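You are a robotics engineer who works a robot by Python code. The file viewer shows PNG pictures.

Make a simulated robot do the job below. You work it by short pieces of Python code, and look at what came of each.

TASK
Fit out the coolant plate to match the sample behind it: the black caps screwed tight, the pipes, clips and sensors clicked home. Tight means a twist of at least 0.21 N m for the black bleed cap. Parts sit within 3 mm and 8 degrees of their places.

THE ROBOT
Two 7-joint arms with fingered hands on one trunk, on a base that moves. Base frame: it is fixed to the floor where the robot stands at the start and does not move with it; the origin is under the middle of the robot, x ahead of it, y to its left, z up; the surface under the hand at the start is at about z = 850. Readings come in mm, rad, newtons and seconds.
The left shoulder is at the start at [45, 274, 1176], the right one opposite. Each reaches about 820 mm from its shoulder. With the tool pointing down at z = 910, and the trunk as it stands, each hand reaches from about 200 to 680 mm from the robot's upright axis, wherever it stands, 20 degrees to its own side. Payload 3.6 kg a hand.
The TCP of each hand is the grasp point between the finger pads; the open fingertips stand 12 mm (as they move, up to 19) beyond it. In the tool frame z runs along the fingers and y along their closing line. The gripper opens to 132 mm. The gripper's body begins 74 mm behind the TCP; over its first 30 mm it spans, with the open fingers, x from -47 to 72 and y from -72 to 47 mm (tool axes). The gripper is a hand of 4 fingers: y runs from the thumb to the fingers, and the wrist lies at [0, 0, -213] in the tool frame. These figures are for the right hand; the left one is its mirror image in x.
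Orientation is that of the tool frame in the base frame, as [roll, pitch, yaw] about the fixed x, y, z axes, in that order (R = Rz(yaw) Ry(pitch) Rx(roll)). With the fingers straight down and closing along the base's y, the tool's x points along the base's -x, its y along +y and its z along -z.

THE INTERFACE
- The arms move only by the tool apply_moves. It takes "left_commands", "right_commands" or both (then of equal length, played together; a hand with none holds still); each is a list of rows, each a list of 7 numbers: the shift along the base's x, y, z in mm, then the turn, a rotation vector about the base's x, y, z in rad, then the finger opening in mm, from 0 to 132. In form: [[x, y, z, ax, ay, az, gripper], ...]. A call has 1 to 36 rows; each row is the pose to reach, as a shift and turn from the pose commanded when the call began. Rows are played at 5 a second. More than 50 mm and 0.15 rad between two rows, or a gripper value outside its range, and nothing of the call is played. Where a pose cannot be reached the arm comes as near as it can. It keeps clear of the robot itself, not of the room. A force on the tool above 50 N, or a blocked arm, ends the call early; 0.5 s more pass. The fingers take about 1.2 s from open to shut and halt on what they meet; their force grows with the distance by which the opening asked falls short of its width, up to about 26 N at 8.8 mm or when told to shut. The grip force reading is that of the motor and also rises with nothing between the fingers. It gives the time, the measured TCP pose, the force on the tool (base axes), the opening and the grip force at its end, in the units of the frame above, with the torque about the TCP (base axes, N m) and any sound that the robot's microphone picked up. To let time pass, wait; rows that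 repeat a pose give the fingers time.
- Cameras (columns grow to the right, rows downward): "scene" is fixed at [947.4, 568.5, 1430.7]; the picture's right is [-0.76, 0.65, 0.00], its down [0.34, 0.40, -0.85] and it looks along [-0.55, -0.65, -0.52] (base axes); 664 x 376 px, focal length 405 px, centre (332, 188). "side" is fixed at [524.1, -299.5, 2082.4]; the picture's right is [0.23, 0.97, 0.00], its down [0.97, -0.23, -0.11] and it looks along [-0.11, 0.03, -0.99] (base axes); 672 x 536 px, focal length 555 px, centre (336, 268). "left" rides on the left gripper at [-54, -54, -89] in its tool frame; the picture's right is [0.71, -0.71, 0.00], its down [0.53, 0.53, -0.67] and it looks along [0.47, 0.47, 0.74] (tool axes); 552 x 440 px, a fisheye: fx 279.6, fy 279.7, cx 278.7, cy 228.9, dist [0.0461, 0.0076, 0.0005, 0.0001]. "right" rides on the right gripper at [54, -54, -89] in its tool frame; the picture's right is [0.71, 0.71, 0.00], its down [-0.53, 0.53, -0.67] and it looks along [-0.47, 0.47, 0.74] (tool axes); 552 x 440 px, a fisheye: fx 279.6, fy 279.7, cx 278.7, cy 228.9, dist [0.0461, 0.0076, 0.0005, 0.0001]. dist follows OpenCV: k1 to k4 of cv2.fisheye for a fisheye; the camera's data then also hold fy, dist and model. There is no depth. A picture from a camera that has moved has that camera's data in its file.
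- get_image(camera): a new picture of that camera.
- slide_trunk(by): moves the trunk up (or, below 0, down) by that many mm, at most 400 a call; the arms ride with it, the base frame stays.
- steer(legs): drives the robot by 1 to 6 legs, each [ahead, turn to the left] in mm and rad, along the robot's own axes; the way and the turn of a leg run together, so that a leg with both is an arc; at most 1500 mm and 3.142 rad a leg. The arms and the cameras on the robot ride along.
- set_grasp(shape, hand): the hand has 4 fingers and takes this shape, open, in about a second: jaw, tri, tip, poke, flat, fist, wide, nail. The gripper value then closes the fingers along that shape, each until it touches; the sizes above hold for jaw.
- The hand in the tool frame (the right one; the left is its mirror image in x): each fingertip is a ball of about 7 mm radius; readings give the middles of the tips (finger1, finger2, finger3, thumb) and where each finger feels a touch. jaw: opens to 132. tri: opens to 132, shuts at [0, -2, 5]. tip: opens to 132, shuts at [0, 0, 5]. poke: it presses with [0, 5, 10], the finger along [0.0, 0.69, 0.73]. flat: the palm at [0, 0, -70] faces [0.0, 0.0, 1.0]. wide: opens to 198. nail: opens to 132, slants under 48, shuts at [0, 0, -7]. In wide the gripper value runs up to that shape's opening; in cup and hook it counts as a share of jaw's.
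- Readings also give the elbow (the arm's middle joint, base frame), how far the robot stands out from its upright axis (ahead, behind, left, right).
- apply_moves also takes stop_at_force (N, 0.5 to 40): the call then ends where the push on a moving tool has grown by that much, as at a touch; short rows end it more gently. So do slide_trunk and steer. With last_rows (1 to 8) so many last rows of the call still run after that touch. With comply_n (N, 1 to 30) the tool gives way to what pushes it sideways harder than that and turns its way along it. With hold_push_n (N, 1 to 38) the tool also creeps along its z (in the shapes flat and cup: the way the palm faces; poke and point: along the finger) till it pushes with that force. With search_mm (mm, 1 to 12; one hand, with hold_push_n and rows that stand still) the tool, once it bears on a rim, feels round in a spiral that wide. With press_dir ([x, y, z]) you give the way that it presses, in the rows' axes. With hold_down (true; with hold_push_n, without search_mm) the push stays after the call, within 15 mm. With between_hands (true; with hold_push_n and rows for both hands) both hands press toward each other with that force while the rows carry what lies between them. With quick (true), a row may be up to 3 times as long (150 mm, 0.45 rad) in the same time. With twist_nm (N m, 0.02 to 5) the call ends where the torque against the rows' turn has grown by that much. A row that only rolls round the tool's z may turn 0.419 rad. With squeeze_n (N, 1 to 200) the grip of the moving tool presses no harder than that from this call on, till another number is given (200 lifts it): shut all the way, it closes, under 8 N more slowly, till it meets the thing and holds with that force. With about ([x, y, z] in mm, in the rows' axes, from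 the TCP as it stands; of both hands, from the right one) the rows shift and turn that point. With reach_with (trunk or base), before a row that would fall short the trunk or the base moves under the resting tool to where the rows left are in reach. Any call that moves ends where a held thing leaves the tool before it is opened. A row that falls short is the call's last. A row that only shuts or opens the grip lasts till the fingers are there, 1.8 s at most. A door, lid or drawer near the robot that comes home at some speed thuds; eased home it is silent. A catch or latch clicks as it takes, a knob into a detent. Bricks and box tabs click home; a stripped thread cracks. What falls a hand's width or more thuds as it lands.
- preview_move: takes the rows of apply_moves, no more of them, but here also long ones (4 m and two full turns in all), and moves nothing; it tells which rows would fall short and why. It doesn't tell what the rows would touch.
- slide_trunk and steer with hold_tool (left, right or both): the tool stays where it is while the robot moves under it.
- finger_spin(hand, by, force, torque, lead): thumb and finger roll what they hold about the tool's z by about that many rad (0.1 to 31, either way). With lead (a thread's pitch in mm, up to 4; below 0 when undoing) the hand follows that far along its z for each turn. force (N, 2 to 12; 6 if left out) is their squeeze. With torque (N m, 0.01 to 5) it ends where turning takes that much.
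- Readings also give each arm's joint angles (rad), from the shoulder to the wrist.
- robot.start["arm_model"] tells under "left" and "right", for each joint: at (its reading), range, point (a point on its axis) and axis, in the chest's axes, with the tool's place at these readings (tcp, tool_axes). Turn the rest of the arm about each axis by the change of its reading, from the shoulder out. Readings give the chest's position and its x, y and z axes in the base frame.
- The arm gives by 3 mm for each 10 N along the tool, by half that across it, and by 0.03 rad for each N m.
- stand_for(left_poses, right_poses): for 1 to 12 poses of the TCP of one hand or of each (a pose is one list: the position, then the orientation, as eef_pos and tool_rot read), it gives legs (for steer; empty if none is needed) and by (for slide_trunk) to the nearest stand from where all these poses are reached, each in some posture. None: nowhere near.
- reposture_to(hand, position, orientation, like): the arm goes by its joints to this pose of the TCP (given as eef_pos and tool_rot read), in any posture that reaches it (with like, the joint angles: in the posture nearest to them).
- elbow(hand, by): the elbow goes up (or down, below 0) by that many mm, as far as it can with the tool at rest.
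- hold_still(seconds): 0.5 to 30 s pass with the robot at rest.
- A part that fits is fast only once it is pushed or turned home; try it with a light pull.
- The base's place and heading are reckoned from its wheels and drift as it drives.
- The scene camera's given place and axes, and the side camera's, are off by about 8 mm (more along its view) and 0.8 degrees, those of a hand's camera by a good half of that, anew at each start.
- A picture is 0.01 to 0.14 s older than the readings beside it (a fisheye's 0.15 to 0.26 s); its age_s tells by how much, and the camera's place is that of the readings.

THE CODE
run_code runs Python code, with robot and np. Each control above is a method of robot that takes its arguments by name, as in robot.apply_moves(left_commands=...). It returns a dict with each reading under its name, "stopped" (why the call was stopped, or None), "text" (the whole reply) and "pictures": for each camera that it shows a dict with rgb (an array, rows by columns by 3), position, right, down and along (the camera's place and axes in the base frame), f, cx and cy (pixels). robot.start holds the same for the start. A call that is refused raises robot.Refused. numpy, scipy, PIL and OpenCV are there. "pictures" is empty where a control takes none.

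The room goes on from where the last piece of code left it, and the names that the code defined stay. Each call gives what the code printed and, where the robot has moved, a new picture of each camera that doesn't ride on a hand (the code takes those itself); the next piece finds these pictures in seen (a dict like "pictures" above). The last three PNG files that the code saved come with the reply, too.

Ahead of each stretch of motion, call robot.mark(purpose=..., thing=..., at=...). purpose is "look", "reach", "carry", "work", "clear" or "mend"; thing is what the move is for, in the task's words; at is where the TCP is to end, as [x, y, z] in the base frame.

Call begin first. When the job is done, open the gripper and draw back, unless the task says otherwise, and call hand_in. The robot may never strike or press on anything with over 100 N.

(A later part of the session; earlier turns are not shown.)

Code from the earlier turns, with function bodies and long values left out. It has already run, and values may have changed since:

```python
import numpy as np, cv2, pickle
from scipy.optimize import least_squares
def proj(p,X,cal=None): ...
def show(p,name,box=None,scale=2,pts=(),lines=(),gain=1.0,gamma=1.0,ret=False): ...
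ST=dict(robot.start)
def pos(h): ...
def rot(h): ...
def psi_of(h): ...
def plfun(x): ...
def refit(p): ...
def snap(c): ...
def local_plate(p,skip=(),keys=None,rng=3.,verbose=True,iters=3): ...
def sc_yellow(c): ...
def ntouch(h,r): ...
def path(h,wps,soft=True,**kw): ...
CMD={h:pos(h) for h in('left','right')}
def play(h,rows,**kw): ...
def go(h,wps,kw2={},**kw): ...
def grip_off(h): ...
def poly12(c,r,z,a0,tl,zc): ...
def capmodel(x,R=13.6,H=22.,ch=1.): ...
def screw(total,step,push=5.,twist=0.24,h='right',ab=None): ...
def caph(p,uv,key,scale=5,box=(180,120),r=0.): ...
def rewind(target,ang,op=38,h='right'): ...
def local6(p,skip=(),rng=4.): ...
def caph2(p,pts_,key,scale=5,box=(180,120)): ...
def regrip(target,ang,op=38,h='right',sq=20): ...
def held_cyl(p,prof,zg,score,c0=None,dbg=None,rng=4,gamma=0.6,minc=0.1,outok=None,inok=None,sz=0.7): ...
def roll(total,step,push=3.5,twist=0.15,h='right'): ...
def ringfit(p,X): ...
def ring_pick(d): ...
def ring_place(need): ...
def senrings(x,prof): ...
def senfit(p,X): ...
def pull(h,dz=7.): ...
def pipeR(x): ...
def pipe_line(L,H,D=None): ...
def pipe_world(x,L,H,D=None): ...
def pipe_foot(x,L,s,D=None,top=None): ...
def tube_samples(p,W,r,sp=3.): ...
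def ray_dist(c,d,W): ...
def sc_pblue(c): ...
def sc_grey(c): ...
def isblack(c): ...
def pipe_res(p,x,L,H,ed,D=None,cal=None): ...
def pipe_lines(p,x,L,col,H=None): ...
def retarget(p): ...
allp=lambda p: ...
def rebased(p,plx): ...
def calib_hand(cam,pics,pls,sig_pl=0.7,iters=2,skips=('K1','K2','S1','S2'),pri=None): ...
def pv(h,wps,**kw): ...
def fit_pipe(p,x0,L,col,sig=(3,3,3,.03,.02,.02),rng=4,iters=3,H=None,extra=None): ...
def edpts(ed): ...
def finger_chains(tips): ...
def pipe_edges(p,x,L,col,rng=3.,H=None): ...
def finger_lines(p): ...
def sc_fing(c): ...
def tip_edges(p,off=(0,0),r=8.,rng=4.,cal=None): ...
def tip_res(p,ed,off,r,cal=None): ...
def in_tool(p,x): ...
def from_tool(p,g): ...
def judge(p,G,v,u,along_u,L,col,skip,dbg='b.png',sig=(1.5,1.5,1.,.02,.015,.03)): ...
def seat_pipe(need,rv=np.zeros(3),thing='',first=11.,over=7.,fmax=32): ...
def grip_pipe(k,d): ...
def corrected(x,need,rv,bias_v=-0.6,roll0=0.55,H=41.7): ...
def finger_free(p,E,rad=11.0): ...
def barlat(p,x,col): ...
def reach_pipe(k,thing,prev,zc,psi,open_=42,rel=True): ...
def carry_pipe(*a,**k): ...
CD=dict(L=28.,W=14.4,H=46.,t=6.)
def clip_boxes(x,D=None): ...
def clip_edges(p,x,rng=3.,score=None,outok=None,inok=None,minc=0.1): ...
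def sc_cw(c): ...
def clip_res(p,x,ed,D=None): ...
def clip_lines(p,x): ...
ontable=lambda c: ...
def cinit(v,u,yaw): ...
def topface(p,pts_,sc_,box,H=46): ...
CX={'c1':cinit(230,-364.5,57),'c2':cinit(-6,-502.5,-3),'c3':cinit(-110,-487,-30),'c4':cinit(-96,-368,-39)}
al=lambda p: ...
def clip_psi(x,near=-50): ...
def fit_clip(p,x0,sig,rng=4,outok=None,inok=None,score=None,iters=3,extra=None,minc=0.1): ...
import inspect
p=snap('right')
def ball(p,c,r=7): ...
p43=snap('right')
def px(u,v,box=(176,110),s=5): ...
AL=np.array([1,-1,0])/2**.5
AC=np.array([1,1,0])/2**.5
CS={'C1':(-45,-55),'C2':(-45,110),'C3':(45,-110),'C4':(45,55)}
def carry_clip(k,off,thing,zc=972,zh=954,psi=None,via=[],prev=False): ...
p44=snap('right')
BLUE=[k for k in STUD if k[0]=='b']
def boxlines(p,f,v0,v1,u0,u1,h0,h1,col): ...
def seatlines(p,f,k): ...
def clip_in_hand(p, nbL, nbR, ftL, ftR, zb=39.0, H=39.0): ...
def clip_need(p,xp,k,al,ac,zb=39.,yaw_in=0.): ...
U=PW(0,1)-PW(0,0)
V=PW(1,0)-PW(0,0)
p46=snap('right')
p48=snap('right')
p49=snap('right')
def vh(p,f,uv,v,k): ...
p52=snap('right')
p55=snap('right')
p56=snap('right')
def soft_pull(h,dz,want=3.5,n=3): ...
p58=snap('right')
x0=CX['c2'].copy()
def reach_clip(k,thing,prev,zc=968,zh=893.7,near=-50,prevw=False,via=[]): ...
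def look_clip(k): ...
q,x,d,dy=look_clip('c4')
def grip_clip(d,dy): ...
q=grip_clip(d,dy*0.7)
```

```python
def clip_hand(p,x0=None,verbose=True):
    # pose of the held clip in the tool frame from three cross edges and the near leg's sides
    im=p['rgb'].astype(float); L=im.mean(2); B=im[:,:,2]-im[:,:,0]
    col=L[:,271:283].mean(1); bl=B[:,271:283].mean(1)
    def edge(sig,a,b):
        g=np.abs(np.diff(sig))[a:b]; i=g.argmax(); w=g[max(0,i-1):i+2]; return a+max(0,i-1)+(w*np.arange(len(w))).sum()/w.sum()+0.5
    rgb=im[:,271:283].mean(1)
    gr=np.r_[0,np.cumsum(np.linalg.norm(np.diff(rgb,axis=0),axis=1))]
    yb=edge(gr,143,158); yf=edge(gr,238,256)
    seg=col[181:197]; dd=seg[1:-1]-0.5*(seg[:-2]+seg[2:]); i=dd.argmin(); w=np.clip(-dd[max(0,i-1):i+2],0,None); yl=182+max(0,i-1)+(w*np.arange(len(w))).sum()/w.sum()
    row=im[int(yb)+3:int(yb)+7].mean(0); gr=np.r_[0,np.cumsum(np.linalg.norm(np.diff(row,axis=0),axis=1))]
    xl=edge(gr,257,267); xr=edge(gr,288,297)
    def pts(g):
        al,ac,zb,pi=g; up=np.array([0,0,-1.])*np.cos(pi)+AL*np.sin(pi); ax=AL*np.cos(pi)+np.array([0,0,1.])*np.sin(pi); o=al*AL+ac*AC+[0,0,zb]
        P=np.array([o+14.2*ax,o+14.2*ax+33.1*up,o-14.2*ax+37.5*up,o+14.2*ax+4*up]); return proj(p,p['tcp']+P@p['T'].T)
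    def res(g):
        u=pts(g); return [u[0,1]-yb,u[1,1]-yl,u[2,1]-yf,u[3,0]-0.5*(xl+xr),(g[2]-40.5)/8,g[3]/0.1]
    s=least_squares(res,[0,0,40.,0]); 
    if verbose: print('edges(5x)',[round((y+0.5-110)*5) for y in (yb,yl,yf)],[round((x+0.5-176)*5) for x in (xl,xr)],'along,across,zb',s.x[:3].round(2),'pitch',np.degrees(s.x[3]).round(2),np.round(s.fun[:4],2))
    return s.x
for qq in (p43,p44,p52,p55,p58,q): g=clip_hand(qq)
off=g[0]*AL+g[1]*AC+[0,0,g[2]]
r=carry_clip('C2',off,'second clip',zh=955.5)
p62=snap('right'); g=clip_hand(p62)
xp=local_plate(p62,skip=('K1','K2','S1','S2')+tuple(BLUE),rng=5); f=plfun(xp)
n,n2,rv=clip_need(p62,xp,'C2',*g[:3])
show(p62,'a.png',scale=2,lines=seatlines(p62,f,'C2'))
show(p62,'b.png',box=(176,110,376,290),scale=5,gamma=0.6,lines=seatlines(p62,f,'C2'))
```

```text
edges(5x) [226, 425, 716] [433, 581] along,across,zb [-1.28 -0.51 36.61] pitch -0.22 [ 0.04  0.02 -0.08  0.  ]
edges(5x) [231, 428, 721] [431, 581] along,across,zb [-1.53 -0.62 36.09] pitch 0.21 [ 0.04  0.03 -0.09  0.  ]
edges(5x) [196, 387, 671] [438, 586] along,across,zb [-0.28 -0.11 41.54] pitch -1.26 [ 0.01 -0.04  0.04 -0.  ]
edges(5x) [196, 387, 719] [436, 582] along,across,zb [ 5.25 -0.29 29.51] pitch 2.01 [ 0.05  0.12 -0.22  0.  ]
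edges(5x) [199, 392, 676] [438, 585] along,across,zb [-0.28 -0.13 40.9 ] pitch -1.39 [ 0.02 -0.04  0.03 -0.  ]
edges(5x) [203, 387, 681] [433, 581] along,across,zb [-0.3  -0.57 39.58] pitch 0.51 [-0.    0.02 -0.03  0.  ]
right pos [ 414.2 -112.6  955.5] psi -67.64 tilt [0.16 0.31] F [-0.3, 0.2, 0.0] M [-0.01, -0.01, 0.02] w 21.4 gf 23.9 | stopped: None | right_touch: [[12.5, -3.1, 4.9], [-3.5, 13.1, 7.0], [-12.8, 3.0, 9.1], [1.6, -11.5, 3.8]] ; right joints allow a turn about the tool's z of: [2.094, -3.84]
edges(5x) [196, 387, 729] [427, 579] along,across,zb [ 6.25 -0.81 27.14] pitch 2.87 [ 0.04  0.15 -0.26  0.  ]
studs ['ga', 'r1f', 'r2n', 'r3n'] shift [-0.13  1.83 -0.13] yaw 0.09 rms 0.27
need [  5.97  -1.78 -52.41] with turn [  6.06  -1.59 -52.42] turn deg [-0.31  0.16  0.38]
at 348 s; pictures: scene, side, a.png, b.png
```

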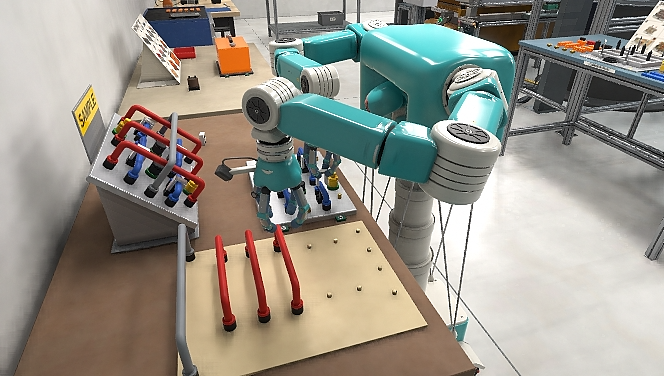

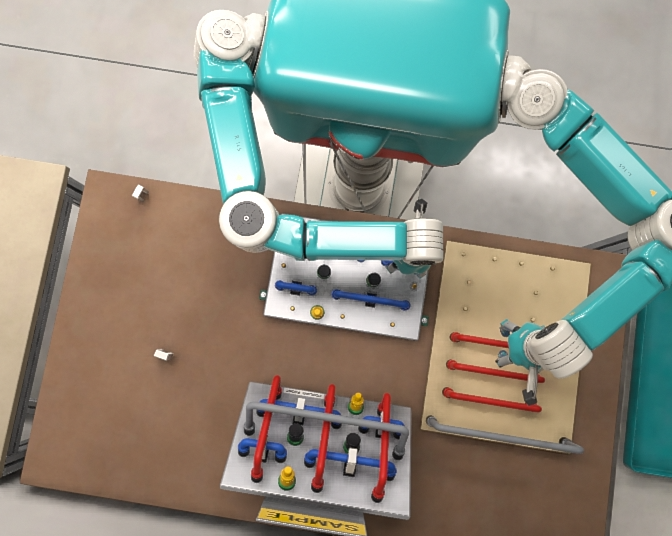

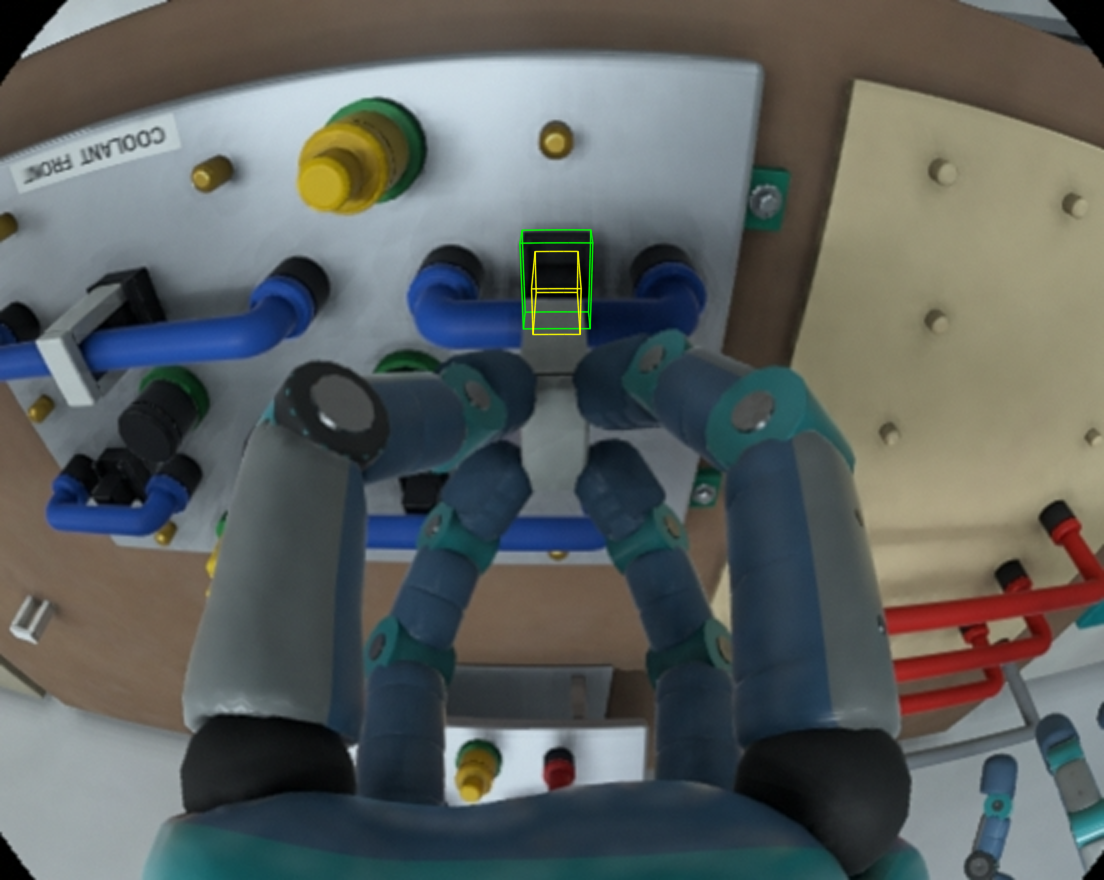

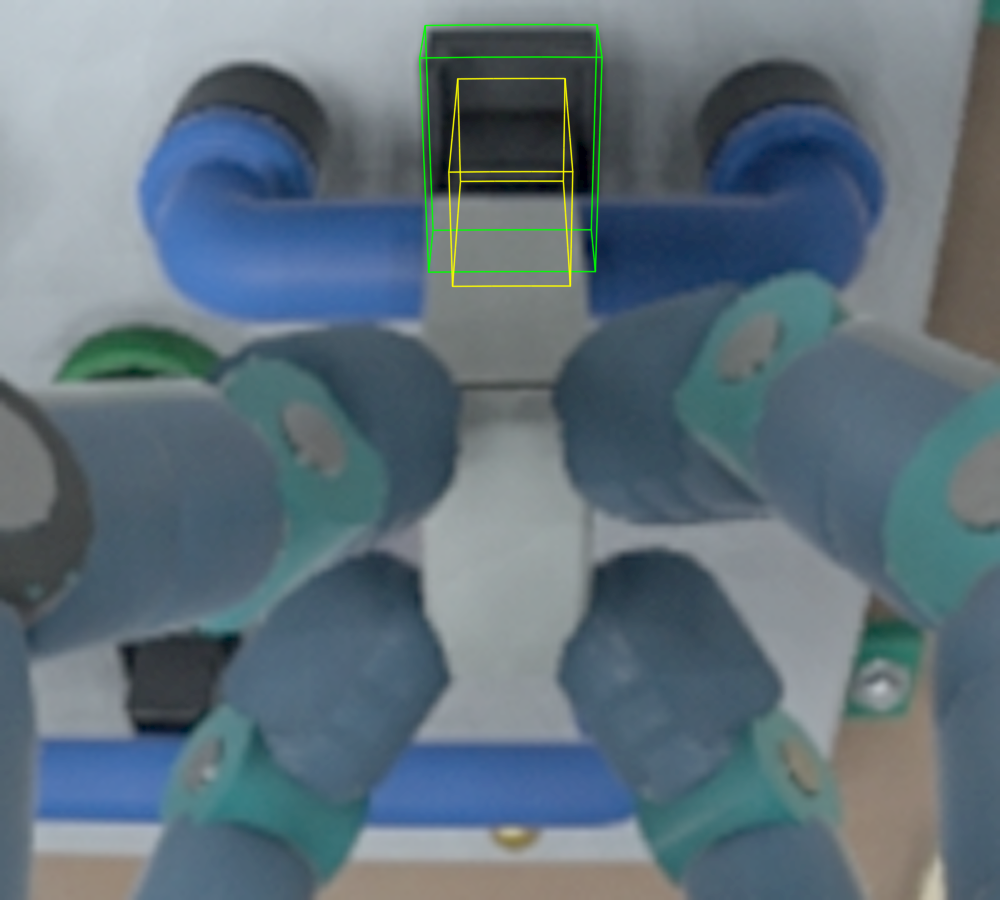

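```python
n,n2,rv=clip_need(p62,xp,'C2',-0.1,-0.6,40.3)
def slide_clip(n,rv,thing,depth):
    robot.mark(purpose='work',thing=thing,at=list(pos('right')+n+[0,0,2]))
    zs=[1.5,4.5,9,14,19,24,depth-4,depth-1,depth]
    w=rv*[0,0,1]
    return play('right',[[n[0],n[1],-z,*w,12] for z in zs],stop_at_force=6,check=False)
def seat_off(p,k):
    xq=local_plate(p,skip=('K1','K2','S1','S2')+tuple(BLUE),rng=5); fq=plfun(xq); o=p['tcp']-fq(*CS[k],0)
    print('TCP rel seat v,u,h',round(o@V,2),round(o@U,2),round(o[2],2),'cmd-pos',(CMD['right']-pos('right')).round(2)); return o,fq
r=slide_clip(n,rv,'second clip',32.)
p63=snap('right'); o,f=seat_off(p63,'C2')
show(p63,'a.png',box=(226,115,326,205),scale=10,gamma=0.5)
```

```text
need [-1.000e-02  4.000e-01 -3.926e+01] with turn [  0.1    0.62 -39.26] turn deg [-0.31  0.16  0.38]
right pos [ 414.1 -113.2  923.1] psi -67.19 tilt [0.26 0.36] F [0.3, 0.0, 0.4] M [0.0, 0.0, -0.02] w 21.5 gf 24.0 | stopped: None | right_touch: [[13.3, -3.1, 4.9], [-3.1, 12.7, 6.5], [-13.3, 3.1, 9.6], [2.3, -12.0, 3.4]] ; right joints allow a turn about the tool's z of: [2.094, -3.84]
studs ['gb', 'r2n', 'r3n'] shift [-1.43  0.36 -1.1 ] yaw 0.05 rms 0.31
TCP rel seat v,u,h 0.73 1.22 58.13 cmd-pos [0.18 0.13 0.28]
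at 350 s; pictures: scene, side, a.png
```

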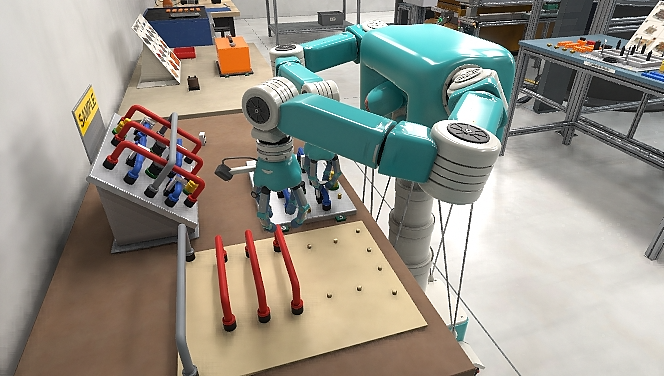

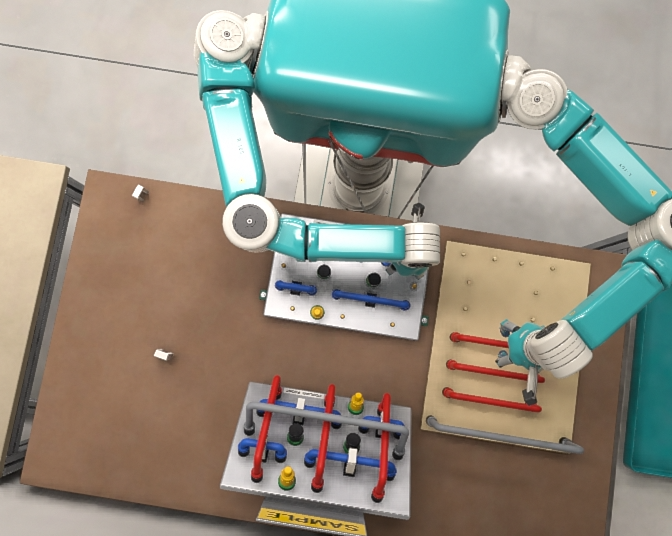

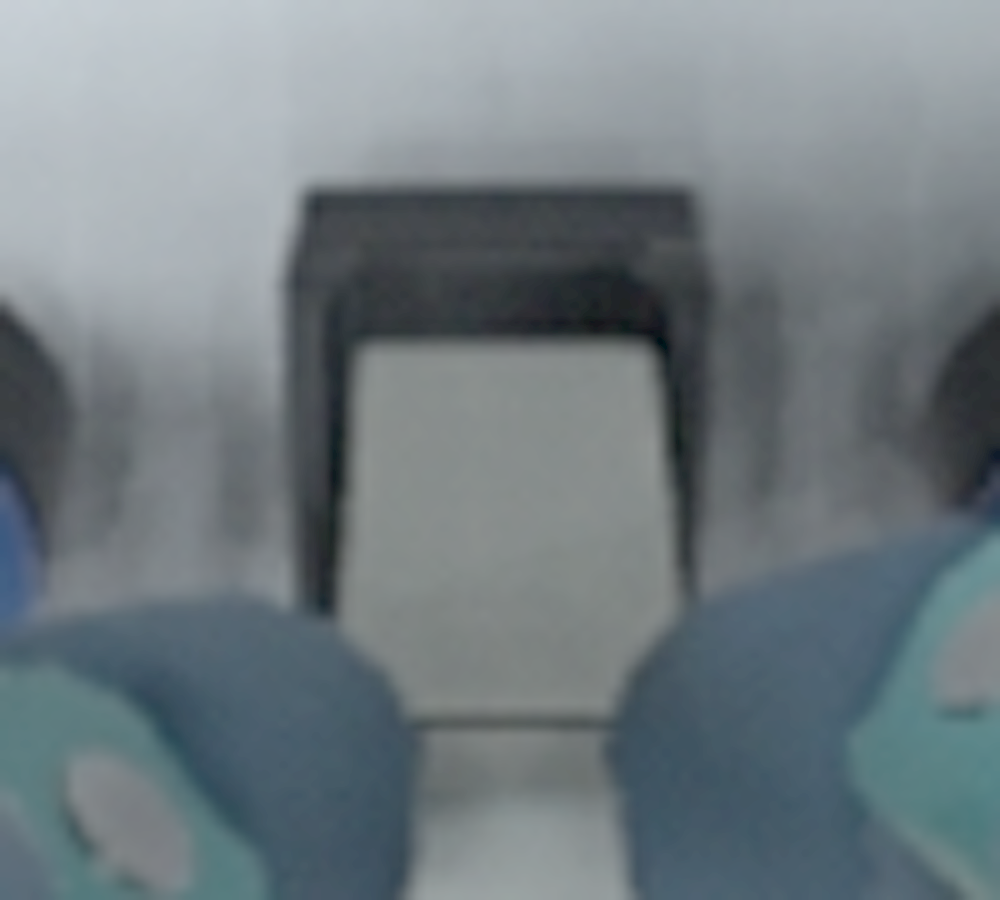

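```python
def press_clip(d,gap):
    zs=[1.2,gap-2.5,gap-0.5]+list(gap+np.array([1,2.5,4,5.5,7,8.2]))
    r=play('right',[[*(d[:2]-U[:2]*0.4*max(0,z-gap)/8),-z,0,0,0,12] for z in zs],stop_at_force=28,check=False)
    return r
def pull_clip():
    dz=(ST['right_contact_force'][2]-3)*0.4; d=U*0.5
    r=play('right',[[d[0]*a,d[1]*a,dz*a,0,0,0,12] for a in (0.35,0.7,0.95,1)],check=False)
    if r.get('heard'): return r
    r=play('right',[[0,0,z,0,0,0,12] for z in (0,0.5,1.5,2.7,3.7,4.5,4.5,4.5)],squeeze_n=3,check=False); print('pull',r.get('right_mean force'),r.get('heard')); return r
r=press_clip(-U*0.5-V*0.4,6.0)
p64=snap('right'); o,f=seat_off(p64,'C2')
show(p64,'a.png',box=(176,110,376,290),scale=5,gamma=0.6)
if r.get('heard')=='snap':
    r=pull_clip()
    p65=snap('right'); o,f=seat_off(p65,'C2')
    show(p65,'b.png',box=(176,110,376,290),scale=5,gamma=0.6)
```

```text
right pos [ 413.1 -113.1  917.2] psi -67.30 tilt [0.71 0.17] F [0.1, 0.2, 17.4] M [0.08, -0.06, -0.05] w 21.1 gf 23.6 | stopped: None | right_touch: [[13.6, -3.1, 6.4], [-3.1, 13.0, 8.0], [-12.7, 2.8, 9.1], [1.6, -11.8, 3.4]] ; right joints allow a turn about the tool's z of: [2.094, -3.84] ; heard: snap
studs ['r2n', 'r3n'] shift [-1.61  0.96  0.62] yaw 0.05 rms 0.21
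TCP rel seat v,u,h 0.16 0.44 50.51 cmd-pos [ 0.32 -0.47 -7.18]
right pos [ 413.2 -113.1  917.4] psi -67.24 tilt [ 0.36 -0.03] F [-0.8, -0.4, 4.1] M [0.09, 0.02, -0.04] w 21.1 gf 24.0 | stopped: None | right_touch: [[12.8, -2.9, 5.6], [-2.4, 13.3, 7.6], [-12.9, 2.6, 8.8], [2.7, -12.1, 4.2]] ; right joints allow a turn about the tool's z of: [2.094, -3.84]
right pos [ 413.9 -113.4  918.8] psi -67.07 tilt [ 0.13 -0.07] F [-2.5, 0.1, -4.2] M [0.06, 0.03, 0.03] w 22.1 gf 3.0 | stopped: None | right_touch: [[13.6, -4.1, 4.8], [-2.9, 12.6, 5.3], [-12.4, 2.7, 5.2], [2.9, -13.8, 5.1]] ; right joints allow a turn about the tool's z of: [2.094, -3.84]
pull [-2.19, 0.9, -4.88] None
studs ['gb', 'r2n', 'r3n'] shift [-1.54  0.8   0.34] yaw 0.12 rms 0.25
TCP rel seat v,u,h 1.03 0.65 52.39 cmd-pos [-0.15  0.21  1.5 ]
at 356 s; pictures: scene, side, a.png, b.png
```

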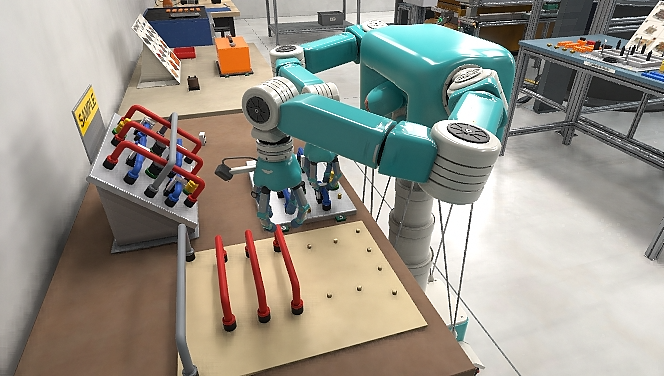

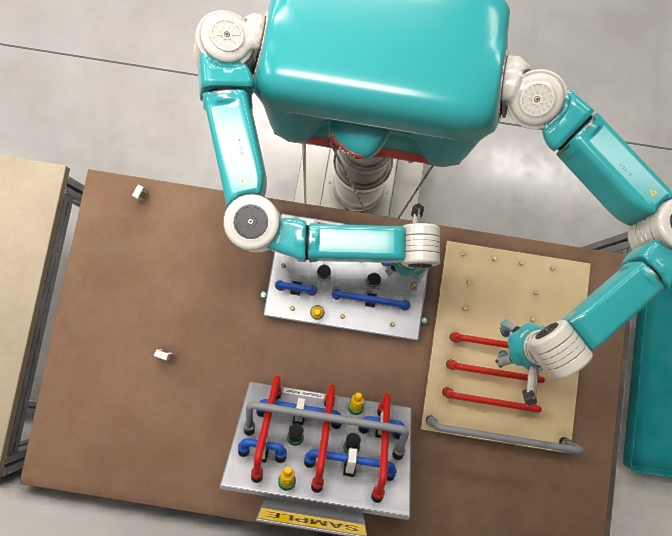

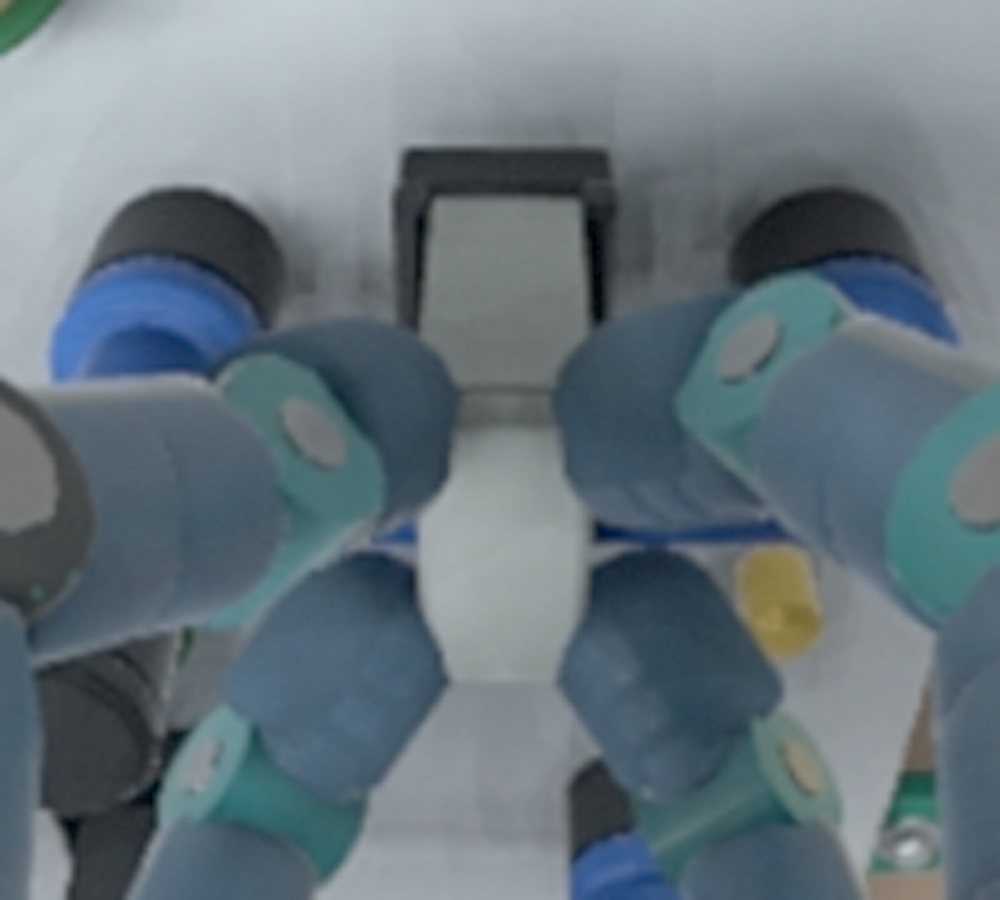

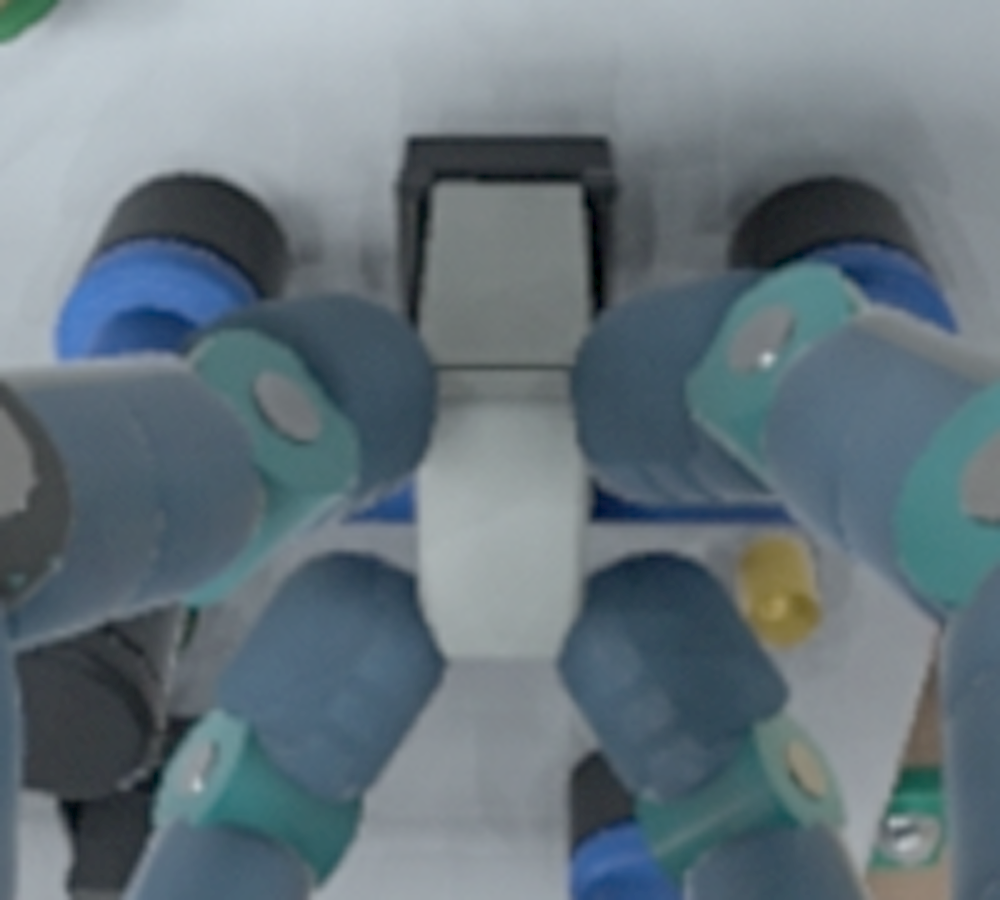

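```python
print(reach_clip('c3','','',prevw=True))
r=reach_clip('c3','third clip','second clip',zc=972)
q,x,d,dy=look_clip('c3')
```

```text
('every row is in reach', np.float64(-81.41858269351633))
right pos [ 415.5 -114.   916.5] psi -67.07 tilt [ 0.23 -0.03] F [-0.4, -0.3, 0.7] M [0.01, -0.02, 0.0] w 37.4 gf 0.1 | stopped: None | right joints allow a turn about the tool's z of: [2.094, -3.84]
right pos [ 127.2 -645.2  894.9] psi -81.51 tilt [-0.16  0.03] F [0.4, 0.7, 0.1] M [-0.02, 0.0, 0.02] w 41.9 gf 0.1 | stopped: None | right joints allow a turn about the tool's z of: [2.967, -2.967]
clip fit [-1.34  1.89 -1.19] [-3.56 -0.    0.02] [61, 20, 88] sd [0.25 0.2  0.47] [0.24 0.06 0.06]
to grasp [ 0.57  2.51 -4.09] turn -3.47 cmd-pos [ 1.34  0.43 -0.84]
at 362 s; pictures: scene, side, a.png
```

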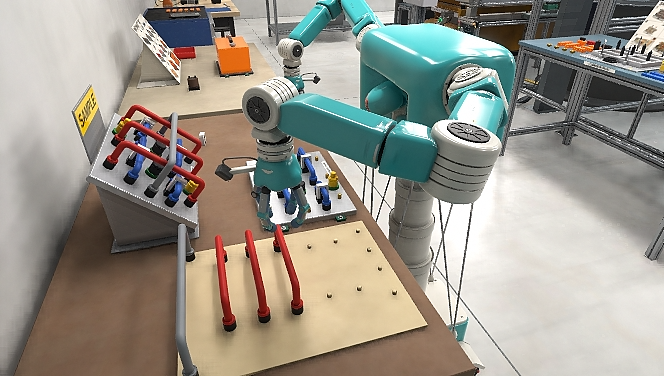

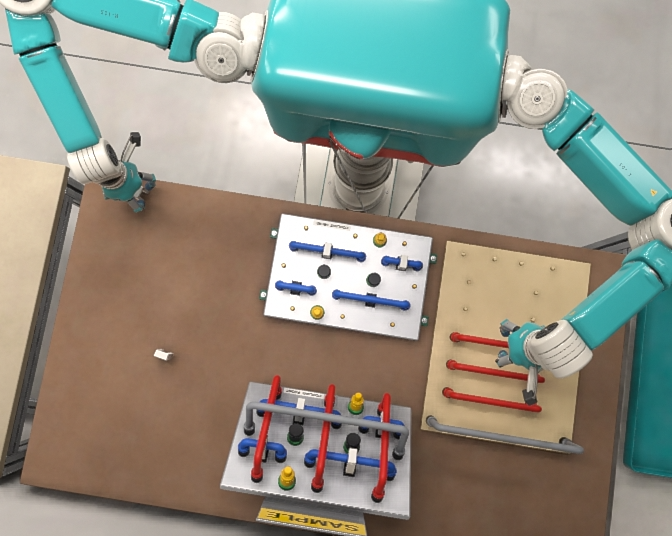

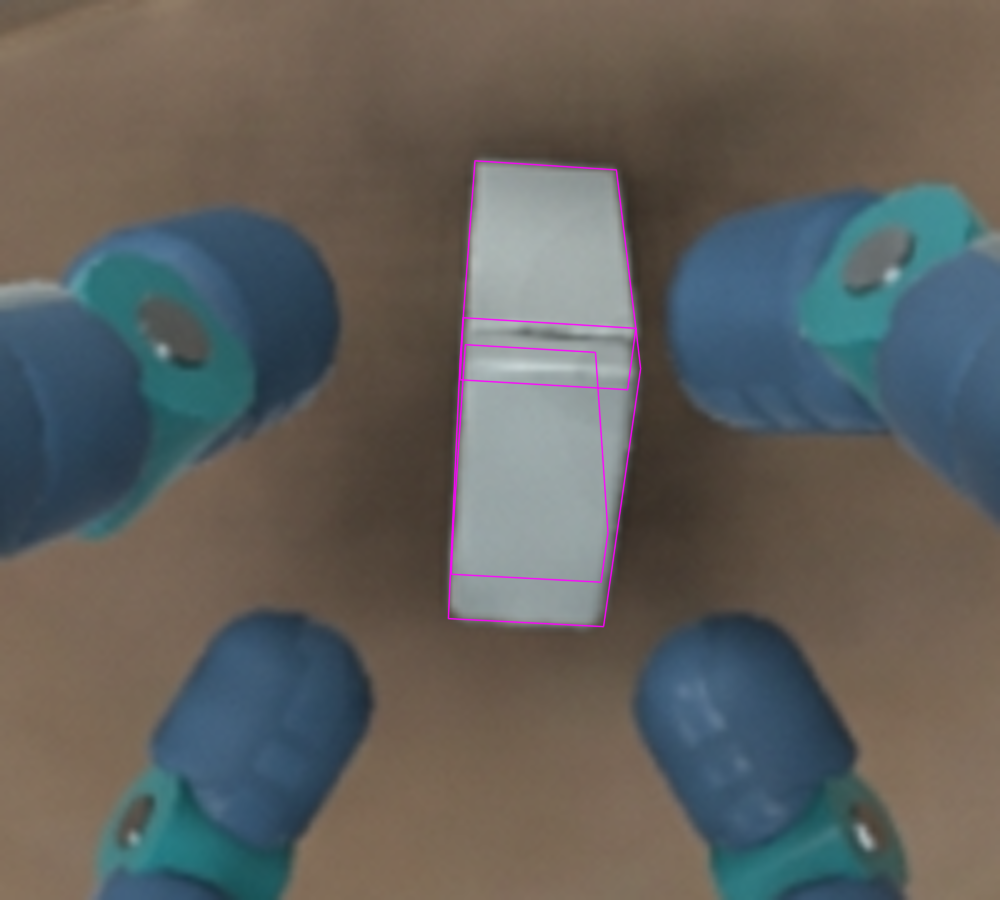

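```python
q=grip_clip(d-0.4*(CMD['right']-pos('right')),dy)
g=clip_hand(q)
```

```text
right pos [ 128.8 -641.6  891.9] psi -84.95 tilt [-0.21  0.04] F [-1.0, -0.1, -0.2] M [-0.05, 0.0, -0.01] w 23.3 gf 23.7 | stopped: None | right_touch: [[12.8, -3.2, 4.5], [-2.7, 12.6, 6.8], [-12.9, 2.8, 8.3], [2.6, -12.0, 3.6]] ; right joints allow a turn about the tool's z of: [2.967, -2.967]
[[15.1, 0.2, 4.1], [0.5, 14.7, 4.4], [-14.8, -0.4, 4.2], [0.6, -13.8, 2.7]]
edges(5x) [205, 398, 690] [429, 580] along,across,zb [ 0.05 -0.82 38.59] pitch -0.46 [ 0.03  0.   -0.04  0.  ]
at 363 s; pictures: scene, side, a.png
```

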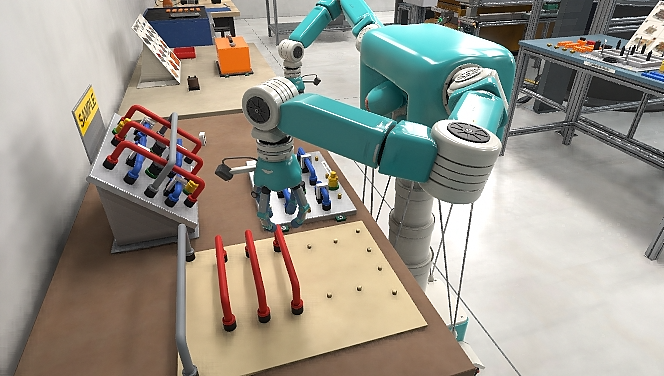

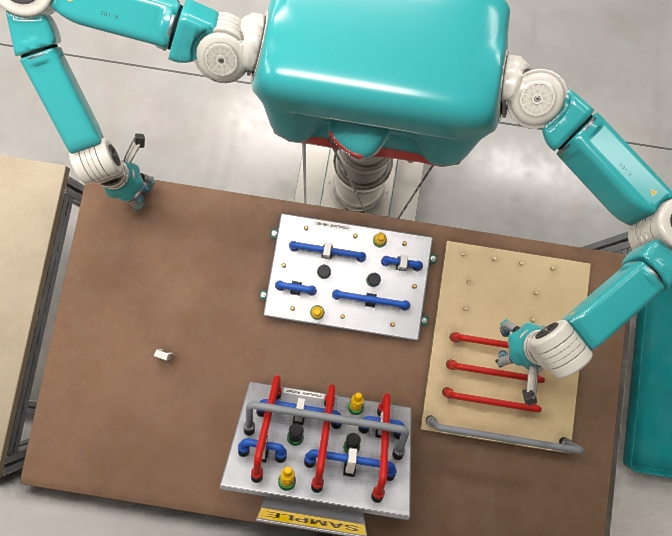

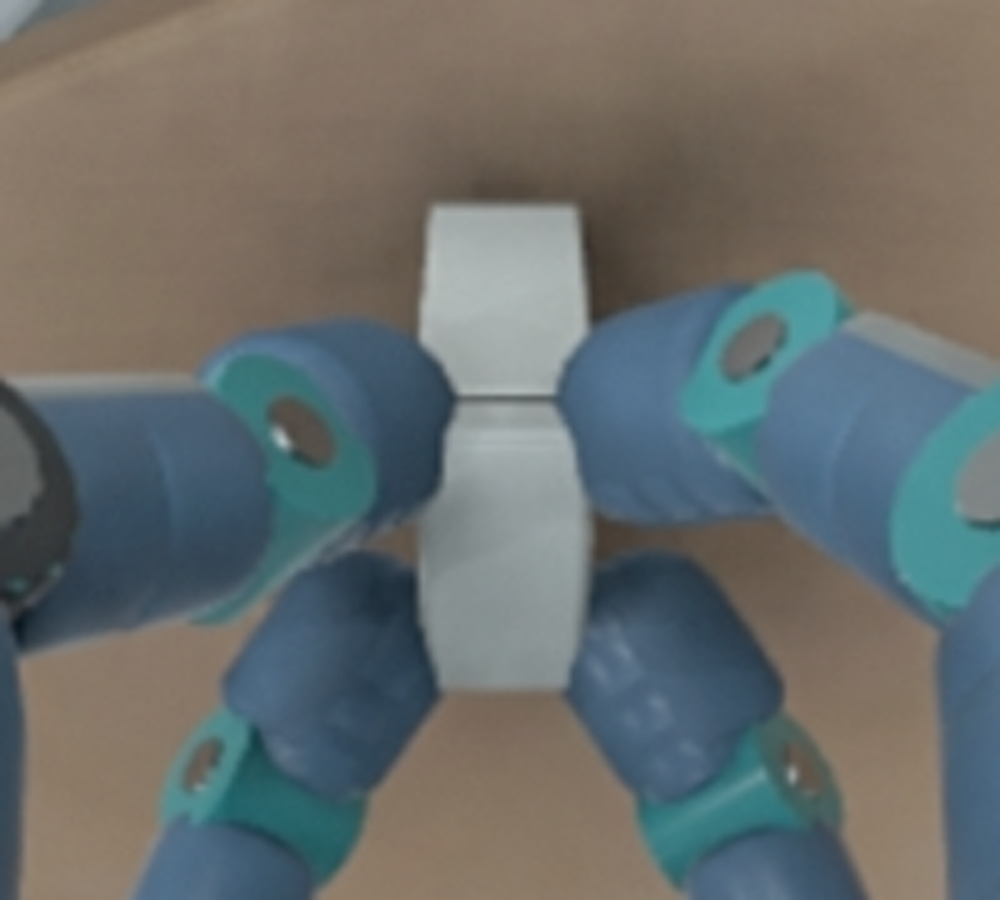

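```python
for qq in (p46,p48,p49,p52,p56,p58):
    o,_=seat_off(qq,'C1'); print('   R far',np.hypot(10.9+o@V,o[2]-4.1-36.8).round(2),'R near',np.hypot(11.0-o@V,o[2]-4.1-36.8).round(2)); gg=clip_hand(qq); print('   bottom h',(o[2]-gg[2]).round(2))
gg=clip_hand(p64)
```

```text
studs ['gb', 'r1n', 'r2n'] shift [-0.6   2.06  1.61] yaw -0.1 rms 0.18
TCP rel seat v,u,h -0.92 1.81 51.23 cmd-pos [ 0.03 -0.33 -1.12]
   R far 14.36 R near 15.77
edges(5x) [231, 418, 726] [430, 581] along,across,zb [-0.7  -0.63 33.92] pitch 2.32 [ 0.01  0.11 -0.16  0.  ]
   bottom h 17.31
studs ['gb', 'r1n', 'r2n'] shift [-0.97  0.38 -0.06] yaw 0.12 rms 0.16
TCP rel seat v,u,h -2.05 0.73 53.0 cmd-pos [ 0.03 -0.33 -1.12]
   R far 14.99 R near 17.79
edges(5x) [231, 415, 726] [430, 581] along,across,zb [-0.75 -0.62 33.92] pitch 2.67 [ 0.    0.12 -0.16  0.  ]
   bottom h 19.07
studs ['gb', 'r1n', 'r2n'] shift [-1.47  0.75 -0.4 ] yaw 0.12 rms 0.14
TCP rel seat v,u,h -0.99 0.54 51.33 cmd-pos [ 0.03 -0.33 -1.12]
   R far 14.39 R near 15.9
edges(5x) [231, 419, 726] [430, 581] along,across,zb [-0.73 -0.65 34.02] pitch 2.12 [ 0.02  0.1  -0.16  0.  ]
   bottom h 17.32
studs ['gb', 'r1n', 'r2n'] shift [-0.81  1.47  0.13] yaw 0.19 rms 0.15
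TCP rel seat v,u,h -0.46 0.28 52.5 cmd-pos [ 0.03 -0.33 -1.12]
   R far 15.61 R near 16.31
edges(5x) [196, 387, 671] [438, 586] along,across,zb [-0.28 -0.11 41.54] pitch -1.26 [ 0.01 -0.04  0.04 -0.  ]
   bottom h 10.97
studs ['gb', 'r1n', 'r2n'] shift [-0.66  2.28 -1.03] yaw 0.08 rms 0.16
TCP rel seat v,u,h -0.47 0.36 52.26 cmd-pos [ 0.03 -0.33 -1.12]
   R far 15.42 R near 16.15
edges(5x) [197, 392, 676] [438, 584] along,across,zb [ 0.19 -0.17 40.51] pitch -1.54 [ 0.03 -0.04  0.02 -0.  ]
   bottom h 11.75
studs ['gb', 'r1n', 'r2n'] shift [-1.74  0.66  0.08] yaw 0.07 rms 0.16
TCP rel seat v,u,h -0.71 0.37 52.36 cmd-pos [ 0.03 -0.33 -1.12]
   R far 15.33 R near 16.38
edges(5x) [199, 392, 676] [438, 585] along,across,zb [-0.28 -0.13 40.9 ] pitch -1.39 [ 0.02 -0.04  0.03 -0.  ]
   bottom h 11.45
edges(5x) [197, 390, 681] [431, 581] along,across,zb [ 0.77 -0.65 39.08] pitch -0.88 [ 0.03 -0.01 -0.02  0.  ]
at 363 s; pictures: none, as the robot has not moved
```

```python
off=g[0]*AL+g[1]*AC+[0,0,39.3]
print(carry_clip('C4',off,'',zh=955.,prev=True))
r=carry_clip('C4',off,'third clip',zh=955.)
p66=snap('right'); g2=clip_hand(p66)
xp=local_plate(p66,skip=('K1','K2','S1','S2')+tuple(BLUE),rng=5); f=plfun(xp)
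n,n2,rv=clip_need(p66,xp,'C4',-0.1,-0.75,39.3)
show(p66,'a.png',scale=2,lines=seatlines(p66,f,'C4'))
show(p66,'b.png',box=(176,110,376,290),scale=5,gamma=0.6,lines=seatlines(p66,f,'C4'))
```

```text
every row is in reach
right pos [ 478.5 -199.6  953.5] psi -67.41 tilt [0.47 0.01] F [0.8, 0.4, 0.7] M [-0.01, 0.02, -0.01] w 23.7 gf 24.0 | stopped: None | right_touch: [[12.8, -2.8, 5.0], [-2.9, 12.8, 6.9], [-12.3, 2.6, 8.0], [1.7, -11.9, 2.8]] ; right joints allow a turn about the tool's z of: [2.269, -3.665]
edges(5x) [208, 406, 694] [429, 580] along,across,zb [-0.12 -0.8  38.52] pitch -1.2 [ 0.05 -0.02 -0.03  0.  ]
studs ['gb', 'r1f'] shift [-0.53  0.99 -1.14] yaw -0.01 rms 0.18
need [ -2.36   1.8  -39.28] with turn [ -2.04   1.8  -39.27] turn deg [-0.01  0.47  0.04]
at 368 s; pictures: scene, side, a.png, b.png
```

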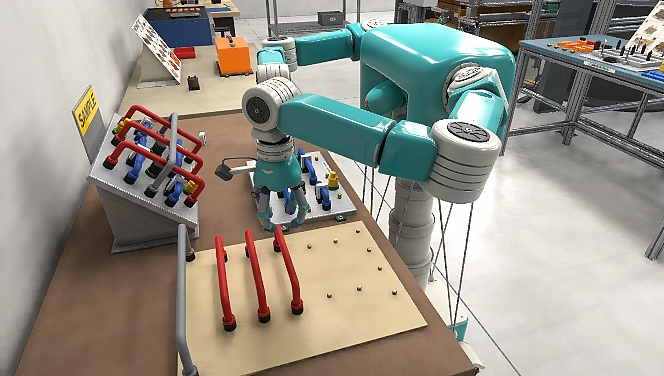

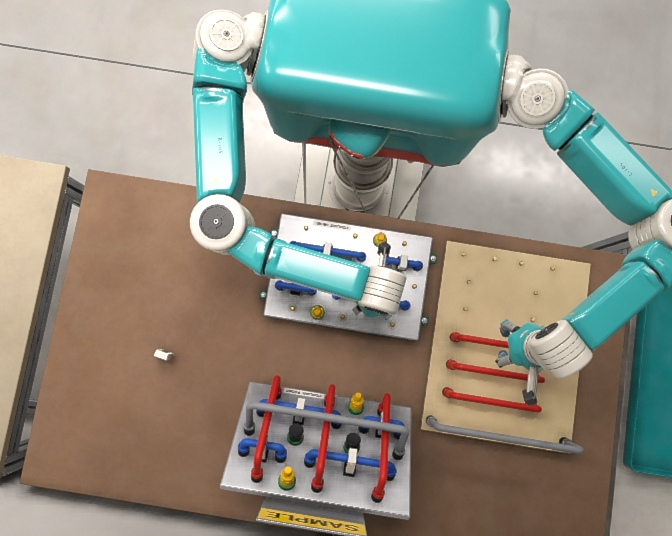

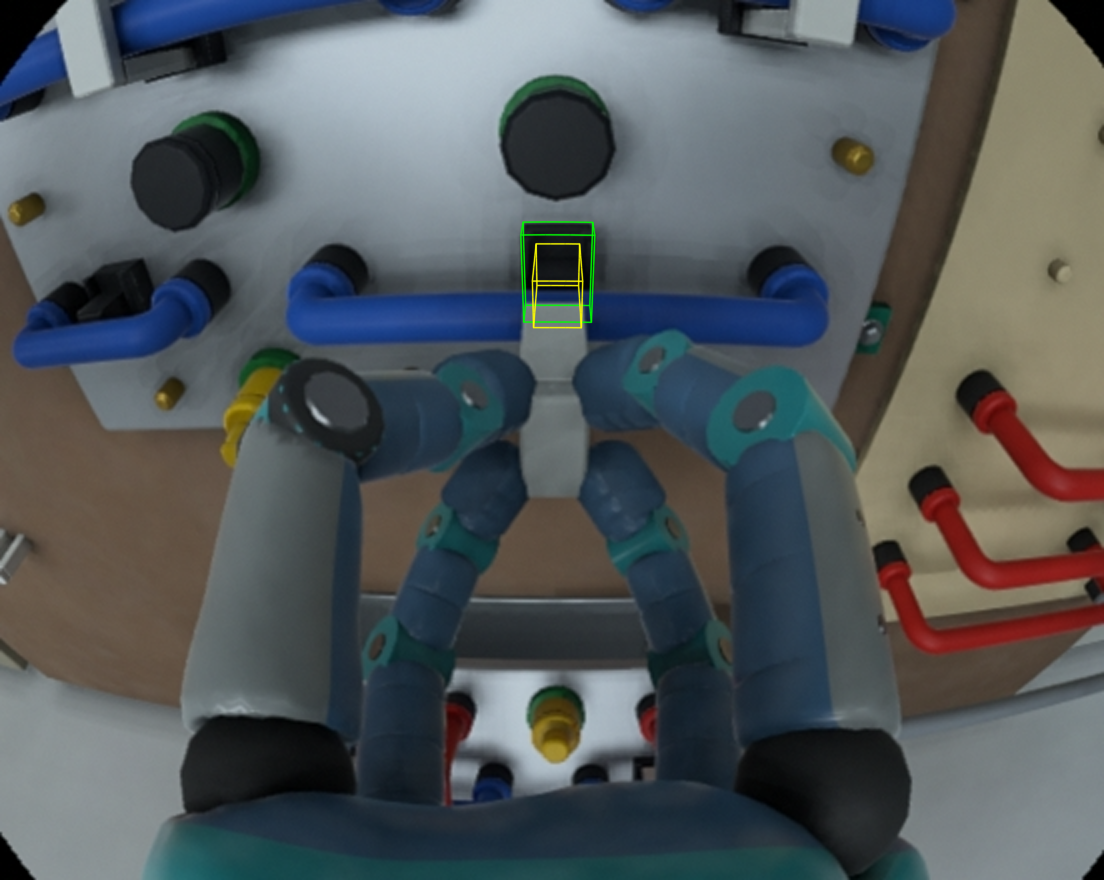

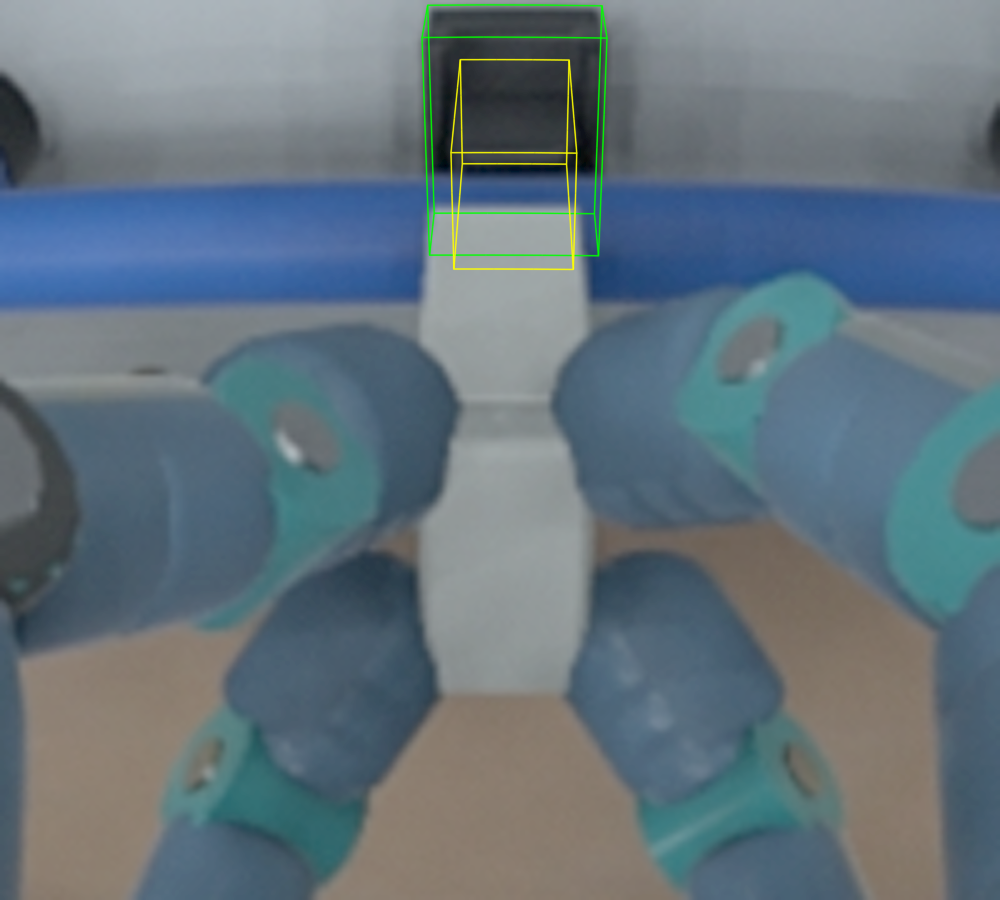

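```python
print((CMD['right']-pos('right')).round(2))
r=slide_clip(n,rv,'third clip',32.5)
p67=snap('right'); o,f=seat_off(p67,'C4')
show(p67,'a.png',box=(226,115,326,205),scale=10,gamma=0.5)
```

```text
[-0.94  0.58  1.05]
right pos [ 477.2 -197.   920.9] psi -67.41 tilt [ 0.49 -0.04] F [2.4, -0.8, -0.5] M [-0.07, -0.06, 0.04] w 23.7 gf 24.0 | stopped: None | right_touch: [[12.5, -3.0, 3.6], [-3.0, 13.0, 7.0], [-12.7, 2.8, 8.3], [1.7, -12.0, 2.5]] ; right joints allow a turn about the tool's z of: [2.269, -3.665]
studs ['gb', 'r1f'] shift [ 0.56  1.23 -0.76] yaw 0.03 rms 0.16
TCP rel seat v,u,h -0.6 1.1 55.6 cmd-pos [-1.51 -0.12  0.85]
at 371 s; pictures: scene, side, a.png
```

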